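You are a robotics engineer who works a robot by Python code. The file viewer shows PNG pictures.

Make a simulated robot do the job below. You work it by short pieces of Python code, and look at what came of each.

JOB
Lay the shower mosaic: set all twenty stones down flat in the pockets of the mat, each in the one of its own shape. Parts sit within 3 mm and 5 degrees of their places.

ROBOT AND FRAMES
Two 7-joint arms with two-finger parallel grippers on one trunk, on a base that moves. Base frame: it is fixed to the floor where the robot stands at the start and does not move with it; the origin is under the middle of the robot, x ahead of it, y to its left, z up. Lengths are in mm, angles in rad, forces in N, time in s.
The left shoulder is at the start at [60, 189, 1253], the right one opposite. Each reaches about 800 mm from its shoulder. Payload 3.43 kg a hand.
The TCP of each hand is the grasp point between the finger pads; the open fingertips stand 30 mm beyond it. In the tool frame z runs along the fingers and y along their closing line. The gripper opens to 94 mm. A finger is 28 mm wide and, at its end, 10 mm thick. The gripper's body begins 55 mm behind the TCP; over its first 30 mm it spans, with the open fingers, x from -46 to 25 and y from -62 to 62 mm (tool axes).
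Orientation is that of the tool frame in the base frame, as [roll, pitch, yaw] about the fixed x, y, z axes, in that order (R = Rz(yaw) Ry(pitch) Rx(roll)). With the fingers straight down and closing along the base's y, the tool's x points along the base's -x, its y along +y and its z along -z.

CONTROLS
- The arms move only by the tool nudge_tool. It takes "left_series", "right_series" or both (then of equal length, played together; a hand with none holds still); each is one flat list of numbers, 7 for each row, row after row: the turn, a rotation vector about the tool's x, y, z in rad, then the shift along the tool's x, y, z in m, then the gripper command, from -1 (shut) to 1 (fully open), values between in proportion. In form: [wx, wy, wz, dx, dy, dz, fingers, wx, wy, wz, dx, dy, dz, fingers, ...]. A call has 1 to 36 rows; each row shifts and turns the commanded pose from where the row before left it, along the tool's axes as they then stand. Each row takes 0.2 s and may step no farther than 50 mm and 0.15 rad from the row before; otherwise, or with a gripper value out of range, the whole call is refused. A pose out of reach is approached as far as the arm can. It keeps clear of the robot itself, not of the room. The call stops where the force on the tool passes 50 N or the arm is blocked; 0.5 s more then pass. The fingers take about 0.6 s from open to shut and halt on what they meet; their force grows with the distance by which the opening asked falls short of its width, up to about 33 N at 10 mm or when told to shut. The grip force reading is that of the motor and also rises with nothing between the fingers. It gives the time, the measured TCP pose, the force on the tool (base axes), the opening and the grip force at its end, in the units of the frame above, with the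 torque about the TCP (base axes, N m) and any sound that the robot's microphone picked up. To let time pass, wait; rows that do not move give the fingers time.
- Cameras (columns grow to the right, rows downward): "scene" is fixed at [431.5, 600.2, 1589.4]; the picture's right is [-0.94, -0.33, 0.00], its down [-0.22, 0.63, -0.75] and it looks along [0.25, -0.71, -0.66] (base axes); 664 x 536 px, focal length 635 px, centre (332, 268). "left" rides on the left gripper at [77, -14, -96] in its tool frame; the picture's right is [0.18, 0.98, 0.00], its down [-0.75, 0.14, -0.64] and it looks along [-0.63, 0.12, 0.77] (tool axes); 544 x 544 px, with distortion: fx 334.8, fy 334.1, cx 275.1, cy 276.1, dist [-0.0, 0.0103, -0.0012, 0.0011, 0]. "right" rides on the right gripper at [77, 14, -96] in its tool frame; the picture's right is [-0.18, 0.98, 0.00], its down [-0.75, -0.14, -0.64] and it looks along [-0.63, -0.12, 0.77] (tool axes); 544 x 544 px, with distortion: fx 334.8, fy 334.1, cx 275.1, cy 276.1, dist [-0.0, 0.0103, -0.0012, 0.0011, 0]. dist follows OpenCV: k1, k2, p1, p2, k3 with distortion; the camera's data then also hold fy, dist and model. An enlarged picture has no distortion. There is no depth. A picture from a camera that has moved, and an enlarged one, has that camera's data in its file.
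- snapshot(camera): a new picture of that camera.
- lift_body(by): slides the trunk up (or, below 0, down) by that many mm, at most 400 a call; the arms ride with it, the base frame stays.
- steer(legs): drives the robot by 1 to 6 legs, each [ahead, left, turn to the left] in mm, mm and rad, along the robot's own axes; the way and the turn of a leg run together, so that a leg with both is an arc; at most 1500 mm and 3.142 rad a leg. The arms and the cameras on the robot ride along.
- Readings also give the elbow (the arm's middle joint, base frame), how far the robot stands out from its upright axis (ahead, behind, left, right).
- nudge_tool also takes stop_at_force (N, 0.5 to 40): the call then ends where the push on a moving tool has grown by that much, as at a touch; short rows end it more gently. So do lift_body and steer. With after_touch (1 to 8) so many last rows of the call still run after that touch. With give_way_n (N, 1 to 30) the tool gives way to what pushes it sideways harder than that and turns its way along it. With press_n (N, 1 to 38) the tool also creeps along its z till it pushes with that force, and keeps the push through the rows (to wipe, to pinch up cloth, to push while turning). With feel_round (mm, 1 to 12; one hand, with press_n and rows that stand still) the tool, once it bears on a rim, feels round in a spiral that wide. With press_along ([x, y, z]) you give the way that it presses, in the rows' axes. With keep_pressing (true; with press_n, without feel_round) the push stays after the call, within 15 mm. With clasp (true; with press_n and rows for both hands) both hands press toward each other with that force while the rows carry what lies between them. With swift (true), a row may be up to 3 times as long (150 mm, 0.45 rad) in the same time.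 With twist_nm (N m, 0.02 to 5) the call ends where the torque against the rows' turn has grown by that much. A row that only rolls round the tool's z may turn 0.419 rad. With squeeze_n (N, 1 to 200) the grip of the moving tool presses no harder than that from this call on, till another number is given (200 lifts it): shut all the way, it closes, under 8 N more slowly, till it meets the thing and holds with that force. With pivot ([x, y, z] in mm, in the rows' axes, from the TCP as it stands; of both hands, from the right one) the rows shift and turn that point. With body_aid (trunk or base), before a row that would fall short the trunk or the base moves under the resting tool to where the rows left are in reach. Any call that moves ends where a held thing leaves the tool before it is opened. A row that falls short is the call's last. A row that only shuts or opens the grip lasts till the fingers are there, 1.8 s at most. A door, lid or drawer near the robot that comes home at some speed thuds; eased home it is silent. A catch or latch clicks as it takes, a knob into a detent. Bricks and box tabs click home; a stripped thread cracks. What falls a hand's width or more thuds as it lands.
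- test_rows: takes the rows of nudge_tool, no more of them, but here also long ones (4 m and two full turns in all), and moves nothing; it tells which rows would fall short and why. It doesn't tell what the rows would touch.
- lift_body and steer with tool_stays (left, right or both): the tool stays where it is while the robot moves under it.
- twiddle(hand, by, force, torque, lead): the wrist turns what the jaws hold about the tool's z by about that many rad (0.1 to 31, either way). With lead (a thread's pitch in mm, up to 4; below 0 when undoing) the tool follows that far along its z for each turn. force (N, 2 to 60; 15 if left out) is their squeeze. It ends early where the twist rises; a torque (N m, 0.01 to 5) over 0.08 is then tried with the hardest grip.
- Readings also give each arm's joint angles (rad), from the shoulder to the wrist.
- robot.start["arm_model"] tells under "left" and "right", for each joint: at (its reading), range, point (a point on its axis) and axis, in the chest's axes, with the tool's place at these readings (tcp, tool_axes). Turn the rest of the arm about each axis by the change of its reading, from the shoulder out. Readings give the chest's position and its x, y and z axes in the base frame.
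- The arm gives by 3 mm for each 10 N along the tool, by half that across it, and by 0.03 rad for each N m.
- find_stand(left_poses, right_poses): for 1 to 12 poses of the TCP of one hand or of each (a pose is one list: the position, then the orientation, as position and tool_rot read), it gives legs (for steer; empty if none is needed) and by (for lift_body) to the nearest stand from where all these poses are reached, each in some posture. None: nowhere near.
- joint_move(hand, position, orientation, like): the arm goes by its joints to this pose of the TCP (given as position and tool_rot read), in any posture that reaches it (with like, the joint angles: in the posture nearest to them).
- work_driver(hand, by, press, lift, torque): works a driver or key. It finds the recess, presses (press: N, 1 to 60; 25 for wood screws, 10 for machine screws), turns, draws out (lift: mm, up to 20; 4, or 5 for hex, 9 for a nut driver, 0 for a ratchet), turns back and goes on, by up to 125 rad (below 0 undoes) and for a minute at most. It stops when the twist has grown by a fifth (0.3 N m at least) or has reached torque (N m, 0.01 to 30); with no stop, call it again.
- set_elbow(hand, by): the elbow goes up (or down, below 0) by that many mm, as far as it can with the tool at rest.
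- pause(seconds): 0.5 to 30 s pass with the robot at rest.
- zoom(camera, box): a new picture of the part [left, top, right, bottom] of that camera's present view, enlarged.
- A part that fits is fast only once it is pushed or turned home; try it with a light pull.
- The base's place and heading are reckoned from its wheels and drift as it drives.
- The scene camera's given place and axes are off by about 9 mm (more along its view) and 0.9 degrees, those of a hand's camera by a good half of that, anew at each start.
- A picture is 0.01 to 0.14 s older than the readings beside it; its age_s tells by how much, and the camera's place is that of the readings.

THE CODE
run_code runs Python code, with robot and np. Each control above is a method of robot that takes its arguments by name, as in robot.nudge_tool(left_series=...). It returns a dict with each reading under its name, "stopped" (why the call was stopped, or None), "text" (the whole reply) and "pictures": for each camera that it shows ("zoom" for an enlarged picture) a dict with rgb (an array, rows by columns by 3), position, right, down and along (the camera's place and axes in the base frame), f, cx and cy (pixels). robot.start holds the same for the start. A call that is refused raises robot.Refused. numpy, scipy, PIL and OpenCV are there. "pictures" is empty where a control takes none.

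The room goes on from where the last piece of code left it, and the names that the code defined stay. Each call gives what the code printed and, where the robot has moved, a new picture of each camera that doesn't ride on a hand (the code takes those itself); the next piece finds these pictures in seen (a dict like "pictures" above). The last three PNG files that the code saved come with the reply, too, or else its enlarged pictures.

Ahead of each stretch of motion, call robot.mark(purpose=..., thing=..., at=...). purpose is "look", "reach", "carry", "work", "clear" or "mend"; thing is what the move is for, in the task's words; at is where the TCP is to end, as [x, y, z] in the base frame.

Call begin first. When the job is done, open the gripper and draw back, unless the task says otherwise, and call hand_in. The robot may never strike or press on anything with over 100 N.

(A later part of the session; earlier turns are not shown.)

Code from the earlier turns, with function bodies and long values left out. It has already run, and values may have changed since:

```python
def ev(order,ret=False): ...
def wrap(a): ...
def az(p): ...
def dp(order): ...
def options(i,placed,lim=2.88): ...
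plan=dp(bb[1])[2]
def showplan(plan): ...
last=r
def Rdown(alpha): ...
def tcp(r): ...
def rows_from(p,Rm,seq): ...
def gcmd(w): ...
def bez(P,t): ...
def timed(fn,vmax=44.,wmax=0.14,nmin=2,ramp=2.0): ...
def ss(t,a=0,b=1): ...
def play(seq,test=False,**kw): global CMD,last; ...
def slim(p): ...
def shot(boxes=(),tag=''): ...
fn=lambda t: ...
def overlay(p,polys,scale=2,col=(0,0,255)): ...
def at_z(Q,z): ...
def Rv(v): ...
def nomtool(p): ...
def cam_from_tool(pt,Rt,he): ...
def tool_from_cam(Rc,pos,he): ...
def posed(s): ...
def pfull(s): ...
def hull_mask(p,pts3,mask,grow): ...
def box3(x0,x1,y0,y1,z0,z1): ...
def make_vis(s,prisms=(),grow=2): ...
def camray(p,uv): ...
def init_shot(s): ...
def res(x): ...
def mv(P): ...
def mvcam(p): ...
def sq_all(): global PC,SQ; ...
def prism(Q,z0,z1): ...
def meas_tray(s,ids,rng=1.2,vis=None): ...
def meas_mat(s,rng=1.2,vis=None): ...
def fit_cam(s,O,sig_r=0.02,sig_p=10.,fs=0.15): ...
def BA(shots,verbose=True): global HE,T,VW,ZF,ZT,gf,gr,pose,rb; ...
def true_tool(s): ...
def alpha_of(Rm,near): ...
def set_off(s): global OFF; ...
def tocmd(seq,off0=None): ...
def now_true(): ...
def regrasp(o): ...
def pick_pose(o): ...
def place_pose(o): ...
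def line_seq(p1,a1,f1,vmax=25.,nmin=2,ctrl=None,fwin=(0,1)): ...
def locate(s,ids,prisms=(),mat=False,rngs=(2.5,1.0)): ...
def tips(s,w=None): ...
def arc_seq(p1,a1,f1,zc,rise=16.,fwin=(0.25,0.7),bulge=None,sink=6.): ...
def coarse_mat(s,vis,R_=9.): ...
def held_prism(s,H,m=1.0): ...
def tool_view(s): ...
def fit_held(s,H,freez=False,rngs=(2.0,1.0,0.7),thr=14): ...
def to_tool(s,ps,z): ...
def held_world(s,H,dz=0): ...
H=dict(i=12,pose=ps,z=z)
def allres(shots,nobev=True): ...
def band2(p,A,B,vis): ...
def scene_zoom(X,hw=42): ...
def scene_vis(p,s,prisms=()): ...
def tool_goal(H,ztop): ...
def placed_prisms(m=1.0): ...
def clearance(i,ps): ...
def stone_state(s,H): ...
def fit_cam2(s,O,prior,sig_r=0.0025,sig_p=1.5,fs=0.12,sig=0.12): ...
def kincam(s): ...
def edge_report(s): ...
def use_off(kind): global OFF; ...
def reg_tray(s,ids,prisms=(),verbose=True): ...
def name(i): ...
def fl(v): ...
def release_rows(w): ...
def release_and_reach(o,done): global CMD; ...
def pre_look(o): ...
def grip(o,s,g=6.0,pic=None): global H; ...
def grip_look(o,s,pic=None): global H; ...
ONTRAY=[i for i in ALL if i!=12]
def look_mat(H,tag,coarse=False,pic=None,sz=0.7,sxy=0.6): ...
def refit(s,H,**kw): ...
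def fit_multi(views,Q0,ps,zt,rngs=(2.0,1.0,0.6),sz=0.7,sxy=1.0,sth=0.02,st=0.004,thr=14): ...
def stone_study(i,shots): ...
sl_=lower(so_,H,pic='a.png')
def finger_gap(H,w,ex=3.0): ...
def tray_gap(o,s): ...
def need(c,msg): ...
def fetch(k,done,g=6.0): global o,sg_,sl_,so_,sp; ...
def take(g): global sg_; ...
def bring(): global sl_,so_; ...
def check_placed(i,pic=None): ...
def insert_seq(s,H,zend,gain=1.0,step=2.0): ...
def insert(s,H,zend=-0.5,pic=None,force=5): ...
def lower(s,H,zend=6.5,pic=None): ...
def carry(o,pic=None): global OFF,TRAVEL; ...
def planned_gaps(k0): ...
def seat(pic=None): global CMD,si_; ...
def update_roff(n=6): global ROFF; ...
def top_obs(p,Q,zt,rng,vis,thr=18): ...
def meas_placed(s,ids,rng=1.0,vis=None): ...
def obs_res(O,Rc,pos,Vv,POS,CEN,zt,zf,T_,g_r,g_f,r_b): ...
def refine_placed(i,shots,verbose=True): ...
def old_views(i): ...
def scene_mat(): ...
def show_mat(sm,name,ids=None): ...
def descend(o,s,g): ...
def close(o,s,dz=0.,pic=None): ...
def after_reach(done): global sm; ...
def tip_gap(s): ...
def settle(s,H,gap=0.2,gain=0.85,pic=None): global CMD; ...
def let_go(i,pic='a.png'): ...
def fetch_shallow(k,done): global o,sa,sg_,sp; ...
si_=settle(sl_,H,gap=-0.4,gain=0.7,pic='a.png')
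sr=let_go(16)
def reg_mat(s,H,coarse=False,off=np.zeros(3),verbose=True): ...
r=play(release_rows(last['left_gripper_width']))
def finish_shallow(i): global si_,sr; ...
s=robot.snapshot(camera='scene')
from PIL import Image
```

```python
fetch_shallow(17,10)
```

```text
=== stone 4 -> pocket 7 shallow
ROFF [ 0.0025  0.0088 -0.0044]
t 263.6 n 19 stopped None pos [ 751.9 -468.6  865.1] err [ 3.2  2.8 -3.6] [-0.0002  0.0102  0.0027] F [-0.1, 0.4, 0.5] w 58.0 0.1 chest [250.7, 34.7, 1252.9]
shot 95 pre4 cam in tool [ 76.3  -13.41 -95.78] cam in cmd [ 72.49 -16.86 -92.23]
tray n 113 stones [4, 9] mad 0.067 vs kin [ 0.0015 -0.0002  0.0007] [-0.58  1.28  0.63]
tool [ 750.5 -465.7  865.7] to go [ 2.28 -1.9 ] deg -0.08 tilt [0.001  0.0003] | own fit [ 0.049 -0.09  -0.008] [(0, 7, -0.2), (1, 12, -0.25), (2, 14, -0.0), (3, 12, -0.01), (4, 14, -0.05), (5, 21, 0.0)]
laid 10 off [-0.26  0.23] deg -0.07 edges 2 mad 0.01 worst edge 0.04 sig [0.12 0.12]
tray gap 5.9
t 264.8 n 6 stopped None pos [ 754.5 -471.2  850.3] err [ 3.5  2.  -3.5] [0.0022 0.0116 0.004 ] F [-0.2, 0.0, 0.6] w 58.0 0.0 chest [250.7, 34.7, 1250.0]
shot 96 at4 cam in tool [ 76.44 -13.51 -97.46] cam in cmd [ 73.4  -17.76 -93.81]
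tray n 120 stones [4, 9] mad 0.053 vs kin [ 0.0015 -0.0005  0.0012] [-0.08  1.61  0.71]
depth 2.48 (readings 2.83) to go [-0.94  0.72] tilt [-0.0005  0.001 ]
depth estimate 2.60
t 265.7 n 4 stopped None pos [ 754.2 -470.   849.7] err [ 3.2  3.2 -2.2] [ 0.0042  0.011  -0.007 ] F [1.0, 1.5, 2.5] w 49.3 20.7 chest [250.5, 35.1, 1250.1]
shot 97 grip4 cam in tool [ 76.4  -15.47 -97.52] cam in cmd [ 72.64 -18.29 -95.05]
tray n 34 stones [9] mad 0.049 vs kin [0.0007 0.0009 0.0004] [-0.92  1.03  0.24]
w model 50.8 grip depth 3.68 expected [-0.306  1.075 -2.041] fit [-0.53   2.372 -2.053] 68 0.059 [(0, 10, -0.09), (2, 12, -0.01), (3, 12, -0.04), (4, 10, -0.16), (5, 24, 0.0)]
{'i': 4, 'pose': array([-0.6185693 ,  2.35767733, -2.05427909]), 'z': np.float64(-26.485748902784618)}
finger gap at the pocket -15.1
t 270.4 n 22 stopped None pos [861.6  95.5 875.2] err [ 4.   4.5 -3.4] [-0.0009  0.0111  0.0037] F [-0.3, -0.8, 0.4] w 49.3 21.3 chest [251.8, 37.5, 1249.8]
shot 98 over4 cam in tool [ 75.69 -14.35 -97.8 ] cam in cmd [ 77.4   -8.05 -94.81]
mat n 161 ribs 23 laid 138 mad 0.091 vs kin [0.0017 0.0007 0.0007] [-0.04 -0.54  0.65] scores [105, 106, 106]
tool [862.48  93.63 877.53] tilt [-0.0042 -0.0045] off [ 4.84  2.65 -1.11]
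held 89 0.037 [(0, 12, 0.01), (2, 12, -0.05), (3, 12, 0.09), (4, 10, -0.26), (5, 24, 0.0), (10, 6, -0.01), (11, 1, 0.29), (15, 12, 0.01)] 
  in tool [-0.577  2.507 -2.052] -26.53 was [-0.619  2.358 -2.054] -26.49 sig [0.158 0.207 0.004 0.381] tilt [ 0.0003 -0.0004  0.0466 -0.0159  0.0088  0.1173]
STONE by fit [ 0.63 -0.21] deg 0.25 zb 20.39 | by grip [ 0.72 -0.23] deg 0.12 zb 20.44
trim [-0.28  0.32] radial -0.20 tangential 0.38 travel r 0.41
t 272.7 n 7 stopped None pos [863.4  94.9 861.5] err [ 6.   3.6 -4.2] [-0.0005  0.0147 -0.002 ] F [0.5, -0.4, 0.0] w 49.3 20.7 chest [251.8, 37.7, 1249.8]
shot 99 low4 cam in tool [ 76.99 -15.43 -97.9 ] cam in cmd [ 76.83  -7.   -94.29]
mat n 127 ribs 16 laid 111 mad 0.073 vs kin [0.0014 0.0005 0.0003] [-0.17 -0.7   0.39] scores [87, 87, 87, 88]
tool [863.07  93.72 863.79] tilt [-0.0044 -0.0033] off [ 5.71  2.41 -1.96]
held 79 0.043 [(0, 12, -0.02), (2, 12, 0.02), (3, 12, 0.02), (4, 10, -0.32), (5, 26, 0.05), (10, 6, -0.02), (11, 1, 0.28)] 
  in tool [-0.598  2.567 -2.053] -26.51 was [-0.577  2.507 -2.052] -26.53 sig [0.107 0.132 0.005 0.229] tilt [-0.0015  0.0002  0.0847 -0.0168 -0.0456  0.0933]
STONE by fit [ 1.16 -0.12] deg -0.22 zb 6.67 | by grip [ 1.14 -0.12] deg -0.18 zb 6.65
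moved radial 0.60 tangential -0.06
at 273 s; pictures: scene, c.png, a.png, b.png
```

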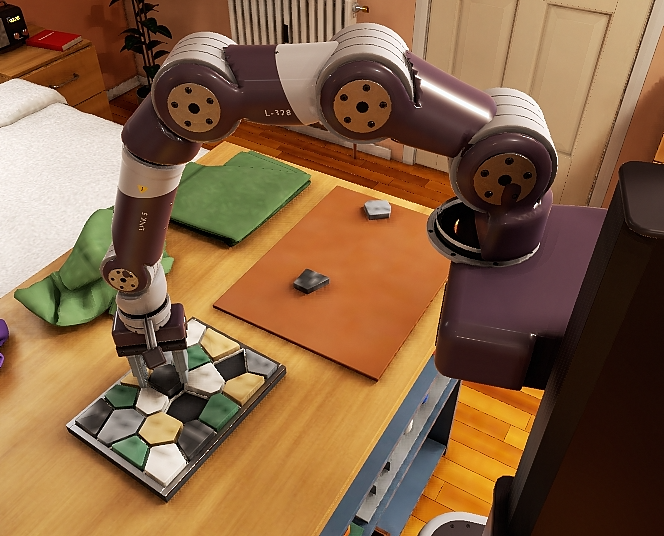

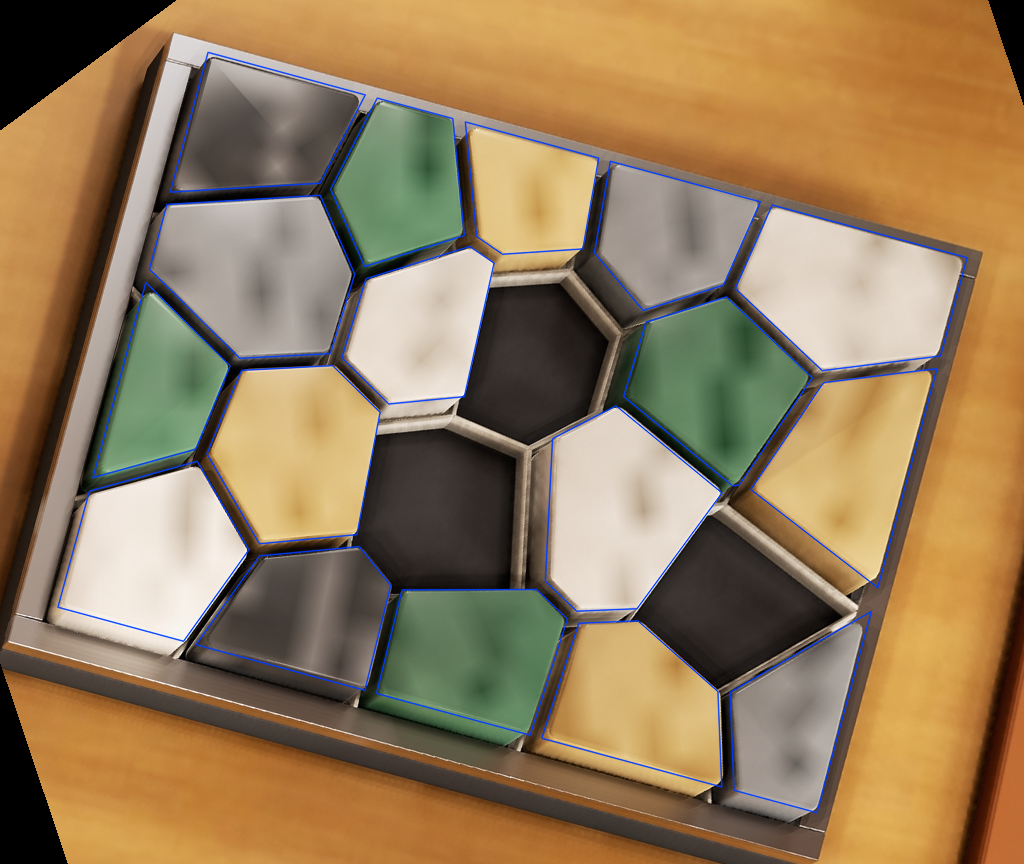

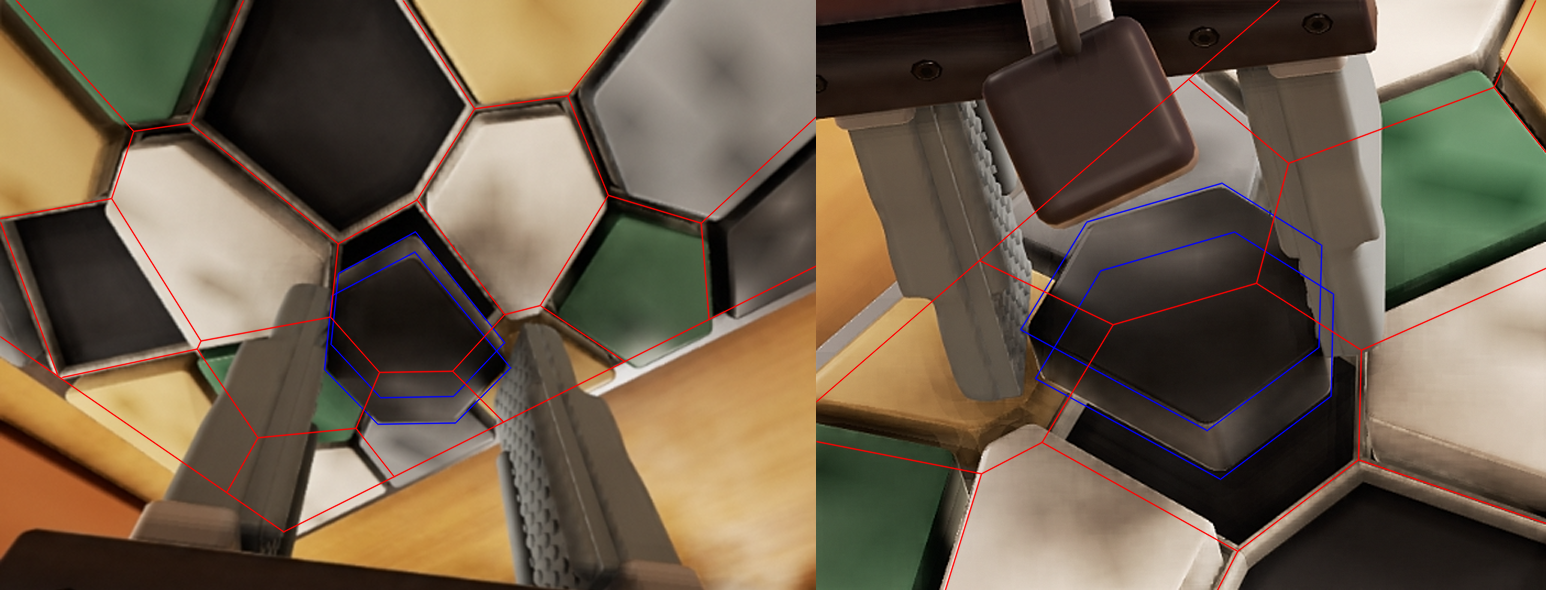

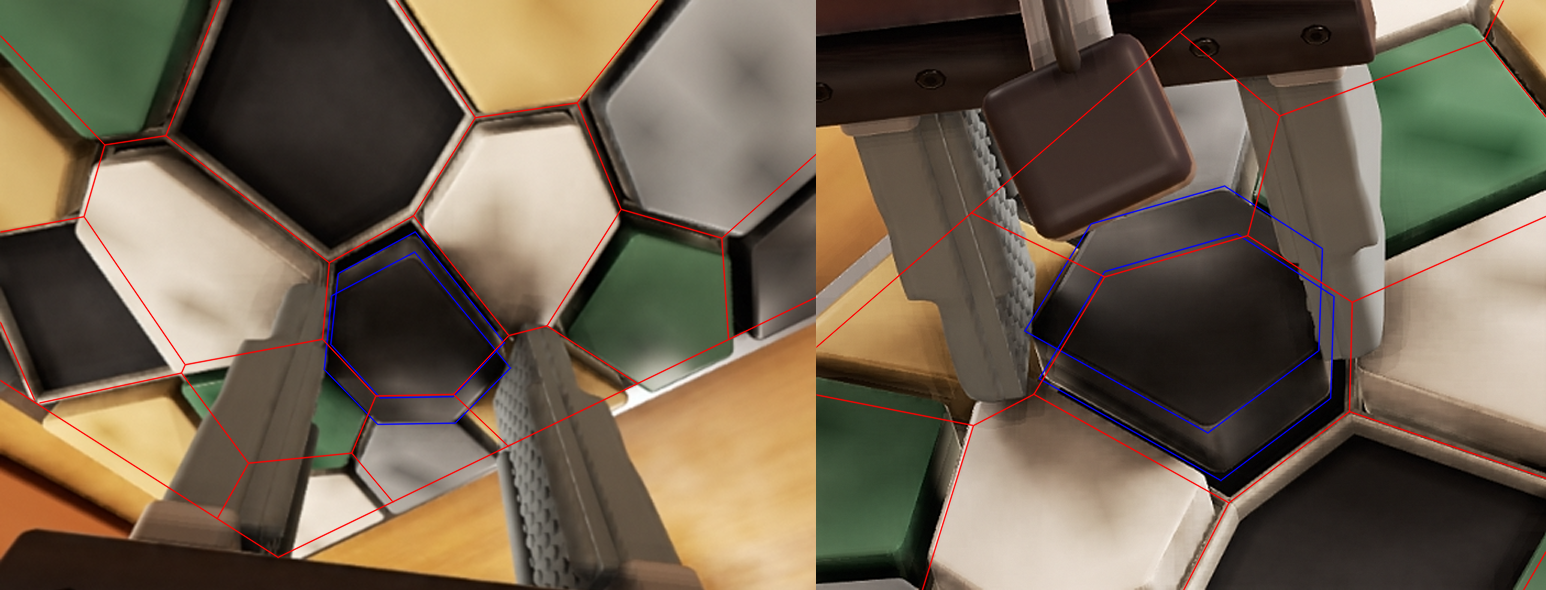

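```python
finish_shallow(4)
```

```text
trim [-0.8   0.09] down 3.02
t 273.9 n 5 stopped None pos [861.3  93.2 858.5] err [ 4.7  1.8 -4.2] [ 0.0004  0.0129 -0.0041] F [0.2, -0.3, -0.3] w 49.3 20.7 chest [251.8, 37.7, 1249.8]
shot 100 in4 cam in tool [ 77.88 -14.33 -98.24] cam in cmd [ 76.74  -7.9  -94.61]
mat n 126 ribs 16 laid 110 mad 0.067 vs kin [ 0.0008 -0.0006  0.0014] [ 0.44 -1.19  0.19] scores [79, 87, 85, 82]
tool [861.95  92.65 860.94] tilt [-0.0041 -0.0039] off [ 5.39  1.26 -1.79]
held 77 0.037 [(0, 12, -0.0), (2, 12, -0.02), (3, 11, 0.03), (4, 10, -0.43), (5, 26, 0.04), (10, 6, 0.0)] 
  in tool [-0.619  2.533 -2.053] -26.49 was [-0.577  2.507 -2.052] -26.53 sig [0.087 0.1   0.005 0.163] tilt [-1.000e-04 -5.000e-04  1.113e-01 -3.800e-03 -9.800e-03  4.200e-03]
STONE by fit [ 0.08 -1.21] deg -0.27 zb 3.84 | by grip [ 0.03 -1.21] deg -0.22 zb 3.80
tip gap -0.13
Traceback (most recent call last):
  File "code89", line 1, in <module>
    finish_shallow(4)
    ~~~~~~~~~~~~~~^^^
  File "code85", line 5, in finish_shallow
    need(np.linalg.norm(d)<0.9 and abs(th)<0.015 and zb<5.6 and si_['mad']<0.15,'centred');sr=let_go(i)
    ~~~~^^^^^^^^^^^^^^^^^^^^^^^^^^^^^^^^^^^^^^^^^^^^^^^^^^^^^^^^^^^^^^^^^^^^^^^^^^^^^^^^^^
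RuntimeError: check failed: centred
at 274 s; pictures: scene, b.png
```

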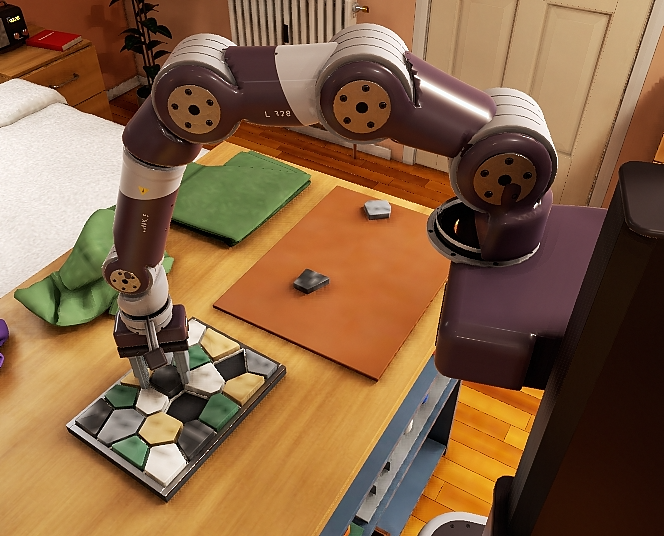

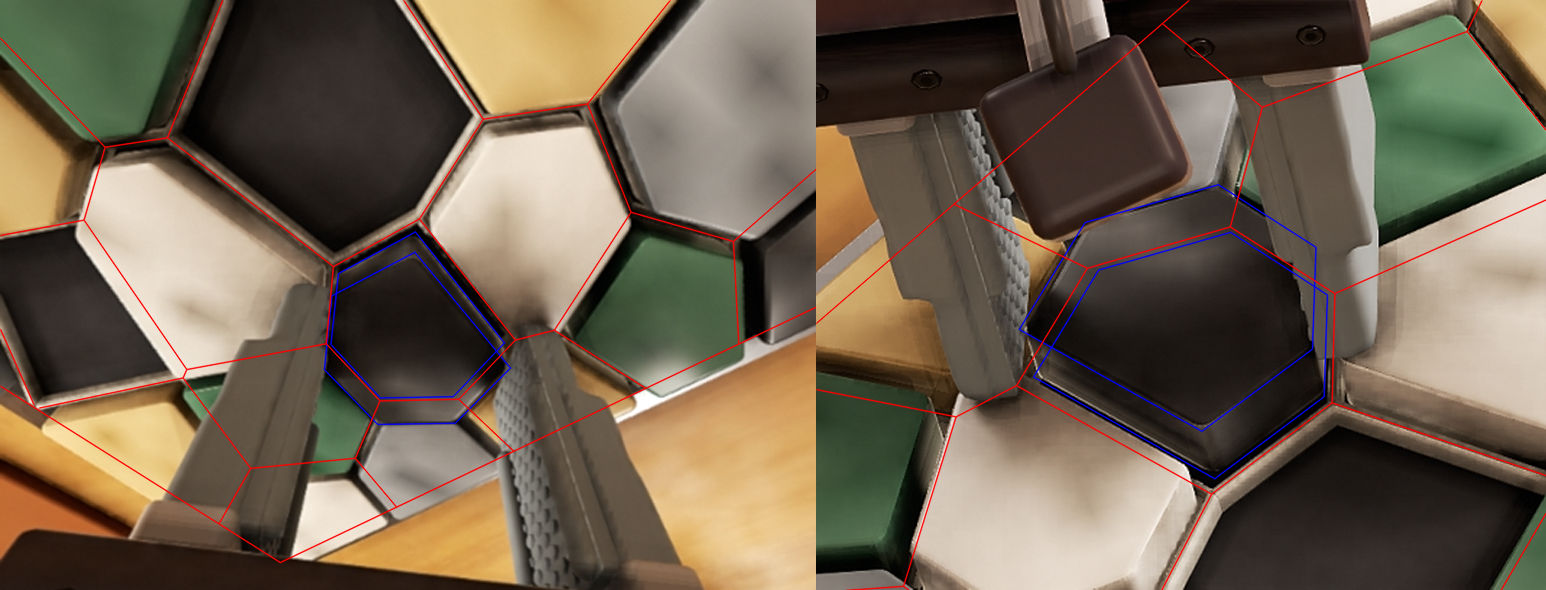

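```python
si_=settle(si_,H,gap=-0.3,gain=0.65,pic='a.png')
```

```text
trim [-0.02  0.79] down 0.17
t 275.1 n 5 stopped None pos [862.1  94.4 858.2] err [ 5.6  2.2 -4.4] [-0.0005  0.0147 -0.0066] F [0.7, 0.6, 0.0] w 49.3 20.4 chest [251.8, 37.7, 1249.8]
shot 101 in4 cam in tool [ 77.76 -15.83 -98.3 ] cam in cmd [ 76.64  -8.09 -94.58]
mat n 119 ribs 17 laid 102 mad 0.092 vs kin [ 0.0009 -0.0008  0.0014] [ 0.41 -1.14  0.16] scores [74, 75, 76, 76]
tool [861.56  93.18 860.69] tilt [-0.0046 -0.0039] off [ 5.03  1.   -1.87]
held 76 0.028 [(0, 12, -0.01), (2, 12, -0.01), (3, 12, 0.03), (4, 10, -0.48), (5, 26, 0.03), (10, 4, -0.0)] 
  in tool [-0.624  2.515 -2.052] -26.48 was [-0.577  2.507 -2.052] -26.53 sig [0.087 0.1   0.005 0.163] tilt [-0.0004 -0.0005  0.1114 -0.0189 -0.0484  0.0206]
STONE by fit [-0.3  -0.67] deg -0.23 zb 3.60 | by grip [-0.37 -0.68] deg -0.23 zb 3.55
tip gap -0.38
at 275 s; pictures: scene, a.png
```

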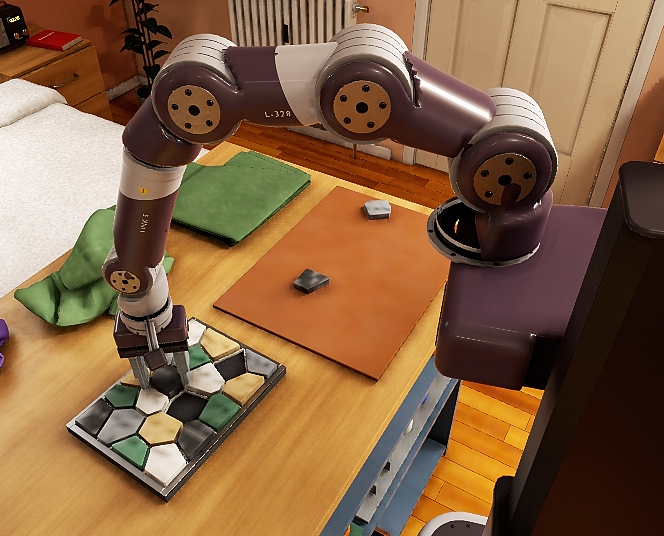

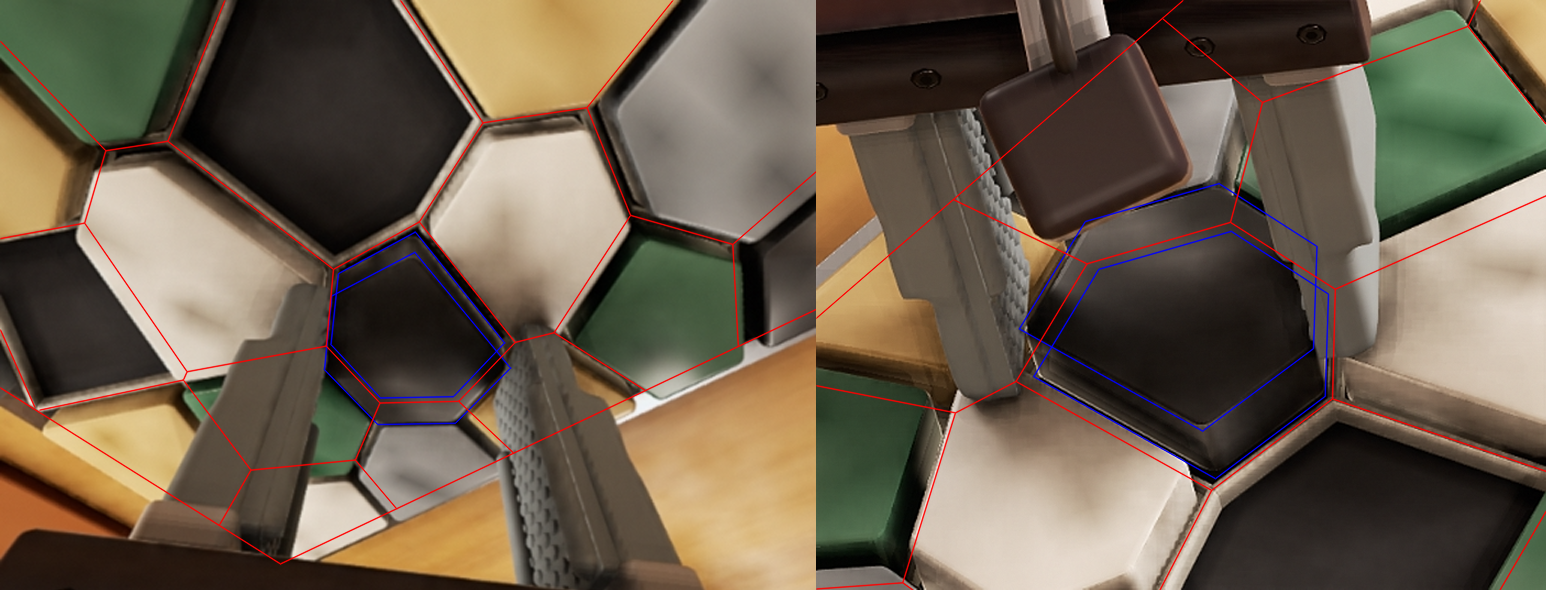

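```python
sr=let_go(4)
```

```text
t 276.1 n 3 stopped None pos [861.7  94.8 858.1] err [ 5.2  2.6 -4.5] [-0.0001  0.0138 -0.0036] F [0.5, -0.3, 0.2] w 55.6 0.1 chest [251.8, 37.6, 1249.8]
shot 102 out4 cam in tool [ 76.68 -15.07 -98.22] cam in cmd [ 76.05  -7.83 -94.37]
mat n 124 ribs 16 laid 108 mad 0.095 vs kin [ 0.0007 -0.0005  0.0003] [-0.34 -0.51  0.38] scores [80, 78, 80, 79]
laid 4 off [-0.28 -0.35] deg -0.07 edges 3 mad 0.08 worst edge 0.29 sig [0.13 0.11]
at 276 s; pictures: scene, a.png
```

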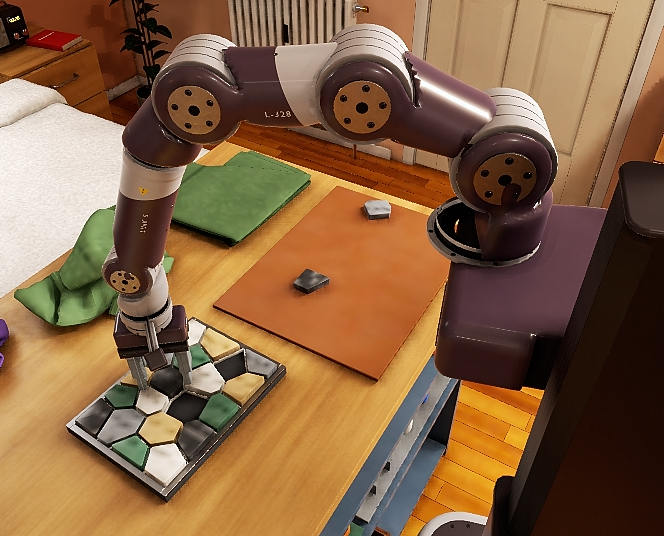

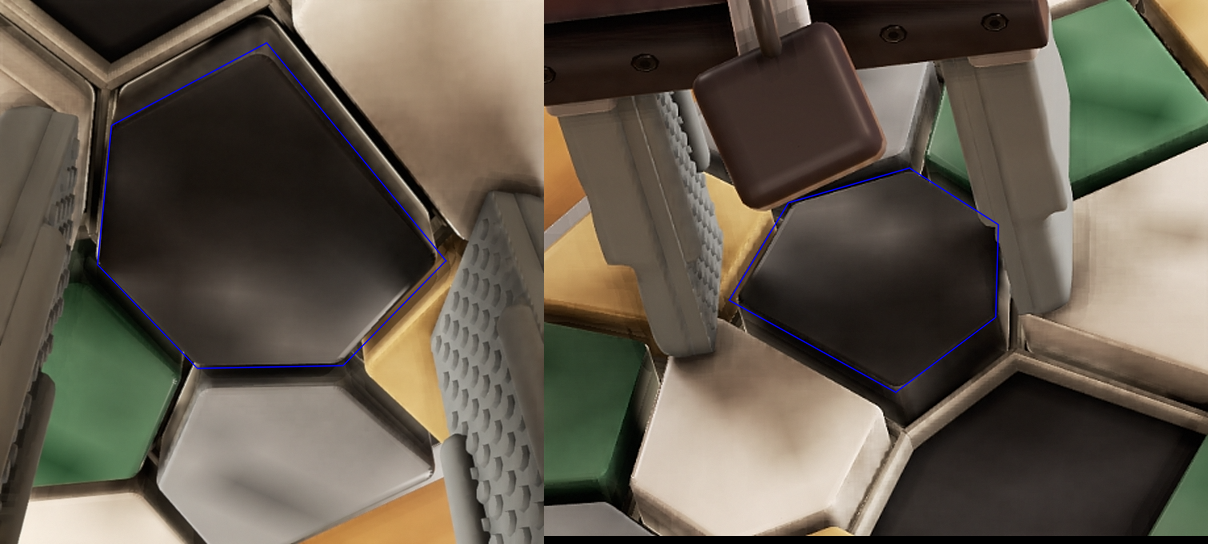

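```python
import dis, io, contextlib
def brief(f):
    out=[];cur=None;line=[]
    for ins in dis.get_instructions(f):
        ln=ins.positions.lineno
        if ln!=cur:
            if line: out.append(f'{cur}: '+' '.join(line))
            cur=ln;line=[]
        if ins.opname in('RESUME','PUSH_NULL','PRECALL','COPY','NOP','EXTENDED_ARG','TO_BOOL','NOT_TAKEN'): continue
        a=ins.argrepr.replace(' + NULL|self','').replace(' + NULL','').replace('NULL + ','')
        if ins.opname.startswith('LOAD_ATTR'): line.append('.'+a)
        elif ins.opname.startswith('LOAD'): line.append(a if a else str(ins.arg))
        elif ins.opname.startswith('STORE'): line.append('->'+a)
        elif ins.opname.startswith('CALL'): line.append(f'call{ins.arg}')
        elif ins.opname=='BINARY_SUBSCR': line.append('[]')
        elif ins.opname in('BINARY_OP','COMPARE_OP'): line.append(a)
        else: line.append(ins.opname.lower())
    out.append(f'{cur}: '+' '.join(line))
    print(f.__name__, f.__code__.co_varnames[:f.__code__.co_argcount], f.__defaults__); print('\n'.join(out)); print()
brief(fetch_shallow); brief(close)
```

```text
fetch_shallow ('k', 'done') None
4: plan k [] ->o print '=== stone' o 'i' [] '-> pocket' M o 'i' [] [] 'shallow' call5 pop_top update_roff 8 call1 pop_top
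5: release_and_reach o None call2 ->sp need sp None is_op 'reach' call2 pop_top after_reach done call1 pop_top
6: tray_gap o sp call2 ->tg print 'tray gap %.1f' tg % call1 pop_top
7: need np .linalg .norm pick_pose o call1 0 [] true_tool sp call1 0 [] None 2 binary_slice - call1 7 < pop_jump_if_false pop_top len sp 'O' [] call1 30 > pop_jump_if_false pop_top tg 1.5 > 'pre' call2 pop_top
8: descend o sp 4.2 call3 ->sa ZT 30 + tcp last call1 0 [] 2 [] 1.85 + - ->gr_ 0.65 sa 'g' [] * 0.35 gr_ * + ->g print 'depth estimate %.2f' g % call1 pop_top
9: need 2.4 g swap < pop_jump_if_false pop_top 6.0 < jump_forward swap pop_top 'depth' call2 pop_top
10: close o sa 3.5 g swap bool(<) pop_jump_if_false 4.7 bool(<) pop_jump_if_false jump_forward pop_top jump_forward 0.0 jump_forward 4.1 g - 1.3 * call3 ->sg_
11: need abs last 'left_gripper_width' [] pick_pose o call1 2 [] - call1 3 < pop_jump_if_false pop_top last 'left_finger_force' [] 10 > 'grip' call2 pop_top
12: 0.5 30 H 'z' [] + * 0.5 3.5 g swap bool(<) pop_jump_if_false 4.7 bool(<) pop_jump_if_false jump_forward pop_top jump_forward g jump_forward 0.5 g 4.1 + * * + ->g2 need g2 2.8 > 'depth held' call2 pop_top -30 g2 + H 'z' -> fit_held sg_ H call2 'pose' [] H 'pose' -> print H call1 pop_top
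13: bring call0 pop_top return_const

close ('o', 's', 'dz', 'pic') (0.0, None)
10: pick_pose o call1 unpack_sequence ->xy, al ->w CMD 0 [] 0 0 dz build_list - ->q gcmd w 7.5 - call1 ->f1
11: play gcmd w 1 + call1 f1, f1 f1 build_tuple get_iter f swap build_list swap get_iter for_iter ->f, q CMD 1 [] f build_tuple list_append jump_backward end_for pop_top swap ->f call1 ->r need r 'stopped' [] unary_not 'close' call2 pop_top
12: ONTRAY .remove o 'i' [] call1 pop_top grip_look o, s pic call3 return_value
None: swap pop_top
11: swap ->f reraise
at 276 s; pictures: none, as the robot has not moved
```

```python
brief(grip_look); 
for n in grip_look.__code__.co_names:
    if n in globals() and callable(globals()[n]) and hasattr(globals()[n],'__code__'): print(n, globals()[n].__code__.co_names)
brief(descend); brief(tray_gap); brief(release_and_reach); brief(after_reach)
```

```text
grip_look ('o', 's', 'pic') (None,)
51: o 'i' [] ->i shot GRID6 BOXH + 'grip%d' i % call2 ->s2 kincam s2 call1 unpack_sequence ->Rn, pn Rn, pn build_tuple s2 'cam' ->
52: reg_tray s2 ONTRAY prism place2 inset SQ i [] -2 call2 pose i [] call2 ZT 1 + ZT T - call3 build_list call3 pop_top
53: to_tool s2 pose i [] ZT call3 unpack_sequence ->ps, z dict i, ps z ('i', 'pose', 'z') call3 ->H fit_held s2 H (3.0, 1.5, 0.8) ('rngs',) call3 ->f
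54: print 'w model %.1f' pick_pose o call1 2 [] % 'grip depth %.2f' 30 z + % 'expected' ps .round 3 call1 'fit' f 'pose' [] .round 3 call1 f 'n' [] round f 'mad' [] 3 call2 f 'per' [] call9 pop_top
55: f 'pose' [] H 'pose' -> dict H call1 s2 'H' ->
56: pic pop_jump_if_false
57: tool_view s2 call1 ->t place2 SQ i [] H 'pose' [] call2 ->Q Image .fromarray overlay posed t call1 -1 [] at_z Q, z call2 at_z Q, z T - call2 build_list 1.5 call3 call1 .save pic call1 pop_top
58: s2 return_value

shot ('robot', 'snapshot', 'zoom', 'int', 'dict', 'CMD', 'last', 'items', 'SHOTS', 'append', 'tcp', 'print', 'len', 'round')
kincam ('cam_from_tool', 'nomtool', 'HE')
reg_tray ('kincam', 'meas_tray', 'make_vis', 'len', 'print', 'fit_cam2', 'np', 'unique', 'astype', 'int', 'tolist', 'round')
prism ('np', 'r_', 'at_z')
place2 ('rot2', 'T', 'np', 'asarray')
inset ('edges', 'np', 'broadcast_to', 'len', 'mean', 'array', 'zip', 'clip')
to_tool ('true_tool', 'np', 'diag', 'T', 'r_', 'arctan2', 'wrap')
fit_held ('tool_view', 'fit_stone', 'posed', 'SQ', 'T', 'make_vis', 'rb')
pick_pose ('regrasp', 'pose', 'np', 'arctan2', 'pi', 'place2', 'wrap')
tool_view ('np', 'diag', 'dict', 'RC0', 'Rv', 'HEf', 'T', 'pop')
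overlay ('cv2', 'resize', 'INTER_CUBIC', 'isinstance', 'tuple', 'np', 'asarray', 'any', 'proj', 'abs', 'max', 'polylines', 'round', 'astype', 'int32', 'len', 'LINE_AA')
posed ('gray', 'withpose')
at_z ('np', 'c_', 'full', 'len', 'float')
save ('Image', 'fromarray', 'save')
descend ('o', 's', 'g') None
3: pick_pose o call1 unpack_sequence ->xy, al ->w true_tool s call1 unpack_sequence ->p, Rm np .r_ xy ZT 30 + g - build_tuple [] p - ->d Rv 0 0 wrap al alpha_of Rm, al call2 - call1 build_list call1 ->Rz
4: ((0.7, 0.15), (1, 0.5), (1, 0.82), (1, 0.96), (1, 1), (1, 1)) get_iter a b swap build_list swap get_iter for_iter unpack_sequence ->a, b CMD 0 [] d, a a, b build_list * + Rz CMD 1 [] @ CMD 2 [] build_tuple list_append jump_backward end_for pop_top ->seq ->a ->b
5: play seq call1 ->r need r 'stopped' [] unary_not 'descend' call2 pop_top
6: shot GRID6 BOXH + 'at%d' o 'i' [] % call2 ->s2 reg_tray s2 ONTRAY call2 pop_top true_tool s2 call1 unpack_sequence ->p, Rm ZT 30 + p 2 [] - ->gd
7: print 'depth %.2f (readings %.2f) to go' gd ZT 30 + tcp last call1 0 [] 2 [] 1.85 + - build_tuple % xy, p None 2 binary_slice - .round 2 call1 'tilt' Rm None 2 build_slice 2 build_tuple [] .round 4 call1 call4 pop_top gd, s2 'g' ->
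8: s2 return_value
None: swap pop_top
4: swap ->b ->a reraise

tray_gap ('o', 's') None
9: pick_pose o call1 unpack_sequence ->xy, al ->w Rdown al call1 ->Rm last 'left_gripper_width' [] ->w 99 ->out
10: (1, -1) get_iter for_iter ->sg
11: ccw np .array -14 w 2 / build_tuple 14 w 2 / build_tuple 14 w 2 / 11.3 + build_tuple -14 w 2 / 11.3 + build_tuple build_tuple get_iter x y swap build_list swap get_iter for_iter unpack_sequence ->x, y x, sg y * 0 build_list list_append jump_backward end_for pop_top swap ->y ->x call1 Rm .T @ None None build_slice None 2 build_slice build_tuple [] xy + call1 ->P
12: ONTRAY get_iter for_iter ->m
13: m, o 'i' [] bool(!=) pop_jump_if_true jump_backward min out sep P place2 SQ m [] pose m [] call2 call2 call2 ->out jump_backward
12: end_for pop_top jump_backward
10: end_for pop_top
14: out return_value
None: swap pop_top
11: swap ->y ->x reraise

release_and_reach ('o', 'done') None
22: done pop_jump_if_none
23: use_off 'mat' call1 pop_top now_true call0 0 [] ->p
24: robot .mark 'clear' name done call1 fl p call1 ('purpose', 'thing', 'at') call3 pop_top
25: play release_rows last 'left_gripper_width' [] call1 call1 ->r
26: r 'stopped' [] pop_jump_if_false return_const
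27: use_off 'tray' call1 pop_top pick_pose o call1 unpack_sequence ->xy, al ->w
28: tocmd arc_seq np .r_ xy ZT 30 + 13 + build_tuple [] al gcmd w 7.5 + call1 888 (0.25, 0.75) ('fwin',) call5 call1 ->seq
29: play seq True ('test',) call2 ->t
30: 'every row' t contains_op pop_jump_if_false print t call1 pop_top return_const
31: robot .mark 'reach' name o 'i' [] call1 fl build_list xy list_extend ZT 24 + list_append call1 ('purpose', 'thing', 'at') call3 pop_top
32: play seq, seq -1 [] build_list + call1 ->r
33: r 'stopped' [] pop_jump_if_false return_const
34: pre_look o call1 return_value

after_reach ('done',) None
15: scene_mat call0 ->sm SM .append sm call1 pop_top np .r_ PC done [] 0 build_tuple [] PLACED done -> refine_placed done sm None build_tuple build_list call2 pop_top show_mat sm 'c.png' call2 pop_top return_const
at 276 s; pictures: none, as the robot has not moved
```

```python
brief(reg_tray); brief(pre_look); brief(bring)
```

```text
reg_tray ('s', 'ids', 'prisms', 'verbose') ((), True)
8: kincam s call1 unpack_sequence ->Rn, pn Rn, pn build_tuple s 'cam' ->
9: (3.0, 1.5, 0.8) get_iter for_iter ->rng
10: meas_tray s, ids rng make_vis s, prisms call2 call4 s 'O' ->
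11: len s 'O' [] call1 8 bool(<) pop_jump_if_false print 'few edges' len s 'O' [] call1 call2 pop_top pop_top return_const
12: fit_cam2 s, s 'O' [] Rn, pn build_tuple 0.9 0.2 ('sig_p', 'sig') call5 unpack_sequence ->m, x jump_backward
9: end_for pop_top
13: verbose pop_jump_if_false print 'tray n' len s 'O' [] call1 'stones' np .unique s 'O' [] None None build_slice 0 build_tuple [] call1 .astype int call1 .tolist call0 'mad %.3f' m % 'vs kin' x None 3 binary_slice .round 4 call1 x 3 None binary_slice .round 2 call1 call8 pop_top
14: True s 'kin' -> 2500.0 s 'wt' -> return_const

pre_look ('o',) None
36: o 'i' [] ->i shot GRID6 BOXH + 'pre%d' i % call2 ->s reg_tray s ONTRAY call2 pop_top
37: true_tool s call1 unpack_sequence ->p, Rm 0.5 OFFS 'tray' [] * 0.5 p CMD 0 [] - * + OFFS 'tray' -> pick_pose o call1 unpack_sequence ->xy, al ->w
38: fit_stone posed s call1 SQ i [] pose i [] ZT T (1.5, 0.8) make_vis s 1 ('grow',) call2 rb 14 ('rngs', 'vis', 'rb', 'thr') call9 ->f, f s 'f' ->
39: print 'tool' p .round 1 call1 'to go' xy, p None 2 binary_slice - .round 2 call1 'deg %.2f' np .degrees wrap al alpha_of Rm, al call2 - call1 call1 % 'tilt' Rm None 2 build_slice 2 build_tuple [] .round 4 call1 '| own fit' f 'pose' [] pose i [] - .round 3 call1 f 'per' [] call10 pop_top
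40: s return_value

bring () None
33: print 'finger gap at the pocket %.1f' finger_gap H last 'left_gripper_width' [] call2 % call1 pop_top
34: carry o 'a.png' call2 ->so_ need so_ None is_op 'carry' call2 pop_top
35: so_ 'H' [] ->Hn need np .linalg .norm Hn 'pose' [] None 2 binary_slice H 'pose' [] None 2 binary_slice - call1 1.5 < pop_jump_if_false pop_top abs Hn 'z' [] H 'z' [] - call1 1.5 < pop_jump_if_false pop_top len so_ 'O' [] call1 20 > 'held fit' call2 pop_top
36: H .update Hn call1 pop_top lower so_ H o 'blocked' [] pop_jump_if_true 6.5 jump_forward 7.5 'b.png' ('zend', 'pic') call4 ->sl_ return_const
at 276 s; pictures: none, as the robot has not moved
```

```python
fetch_shallow(18,4)
```

```text
=== stone 9 -> pocket 12 shallow
ROFF [ 0.0005  0.0118 -0.0024]
t 280.7 n 18 stopped None pos [ 675.9 -452.9  867.7] err [ 3.3  3.2 -2.2] [ 0.0084  0.0124 -0.0068] F [-0.1, 0.8, 0.1] w 59.4 0.0 chest [250.7, 34.1, 1250.9]
shot 103 pre9 cam in tool [ 76.15 -14.06 -98.22] cam in cmd [ 75.95  -8.41 -97.12]
tray n 97 stones [9] mad 0.088 vs kin [0.0015 0.0003 0.0006] [-0.24  1.17 -0.31]
tool [ 676.7 -452.5  869.5] to go [-1.23  1.05] deg 0.52 tilt [-0.0018  0.0066] | own fit [ 0.013 -0.023 -0.003] [(0, 8, -0.07), (1, 24, -0.13), (2, 20, 0.14), (3, 11, -0.05), (4, 12, 0.0), (5, 22, 0.05)]
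laid 4 off [-0.54 -0.5 ] deg -0.07 edges 3 mad 0.14 worst edge 0.14 sig [0.12 0.14]
tray gap 99.0
t 282.2 n 6 stopped None pos [ 675.  -453.1  848.4] err [ 3.7  2.  -2.7] [ 0.0051  0.0117 -0.0019] F [-0.3, 0.1, -0.2] w 59.4 0.1 chest [250.7, 34.1, 1250.9]
shot 104 at9 cam in tool [ 76.43 -13.33 -98.43] cam in cmd [ 75.18  -8.33 -96.57]
tray n 107 stones [9] mad 0.092 vs kin [0.0014 0.0009 0.0007] [-1.19  1.44  0.02]
depth 4.21 (readings 4.73) to go [-0.08  0.1 ] tilt [-0.0005  0.0043]
depth estimate 4.39
t 283.8 n 4 stopped None pos [ 674.4 -450.1  847.5] err [ 3.1  5.  -3.6] [ 0.0068  0.0128 -0.0019] F [0.2, -0.2, 0.7] w 52.2 19.6 chest [250.6, 34.2, 1250.9]
shot 105 grip9 cam in tool [ 74.36 -14.4  -99.19] cam in cmd [ 75.77  -8.32 -96.57]
few edges 0
w model 52.9 grip depth 4.29 expected [-0.742 -1.089  1.561] fit [-2.603 -0.863  1.567] 61 0.092 [(0, 8, -0.06), (2, 21, 0.2), (3, 10, -0.05), (5, 22, 0.09)]
{'i': 9, 'pose': array([-2.57167743, -0.84548519,  1.5658166 ]), 'z': np.float64(-25.66064188484567)}
finger gap at the pocket -11.3
t 289.1 n 23 stopped None pos [812.2 117.4 873.7] err [ 4.4  0.6 -4. ] [ 0.0035  0.0124 -0.0062] F [-0.3, -0.1, -1.9] w 52.2 19.8 chest [252.4, 36.9, 1249.7]
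shot 106 over9 cam in tool [ 76.99 -16.13 -98.24] cam in cmd [ 76.83 -21.23 -93.71]
mat n 174 ribs 0 laid 174 mad 0.097 vs kin [-0.0016 -0.0005 -0.0018] [-1.3   0.86  0.16] scores [118, 117, 117]
tool [812.73 118.72 876.07] tilt [0.0022 0.0043] off [ 4.94  1.94 -1.63]
held 87 0.034 [(0, 8, 0.04), (2, 26, 0.01), (3, 12, 0.02), (5, 22, -0.04), (10, 4, -0.06), (11, 2, 0.02), (13, 2, -0.01), (15, 11, 0.11)] 
  in tool [-2.261 -0.989  1.558] -25.47 was [-2.572 -0.845  1.566] -25.66 sig [0.084 0.104 0.004 0.144] tilt [-0.0024  0.0011  0.1499  0.0187 -0.1207 -0.0775]
STONE by fit [ 0.48 -0.92] deg -1.06 zb 19.99 | by grip [ 0.65 -0.56] deg -0.59 zb 19.80
trim [-0.38  0.91] radial -0.06 tangential 0.99 travel r 0.53
t 291.0 n 7 stopped None pos [811.8 120.9 860.6] err [ 4.4  3.2 -4.6] [ 0.0032  0.0145 -0.0037] F [0.0, -0.3, -0.9] w 52.2 19.6 chest [252.3, 36.9, 1249.7]
shot 107 low9 cam in tool [ 76.71 -14.12 -97.97] cam in cmd [ 74.   -19.65 -92.82]
mat n 113 ribs 0 laid 113 mad 0.063 vs kin [ 0.0028 -0.0025 -0.0034] [ 0.12 -1.44  0.57] scores [80, 80, 81, 79]
tool [811.55 120.19 863.14] tilt [-0.      0.0048] off [ 4.13  2.5  -2.07]
held 70 0.03 [(0, 8, -0.01), (2, 26, 0.03), (3, 12, 0.0), (5, 22, 0.03), (13, 2, -0.01)] 
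  in tool [-2.275 -1.025  1.556] -25.39 was [-2.261 -0.989  1.558] -25.47 sig [0.089 0.122 0.005 0.163] tilt [ 0.0006  0.0012  0.1837 -0.0126  0.0322 -0.0135]
STONE by fit [-0.85  0.55] deg 0.18 zb 7.14 | by grip [-0.81  0.6 ] deg 0.26 zb 7.06
moved radial -0.64 tangential 1.78
at 291 s; pictures: scene, c.png, a.png, b.png
```

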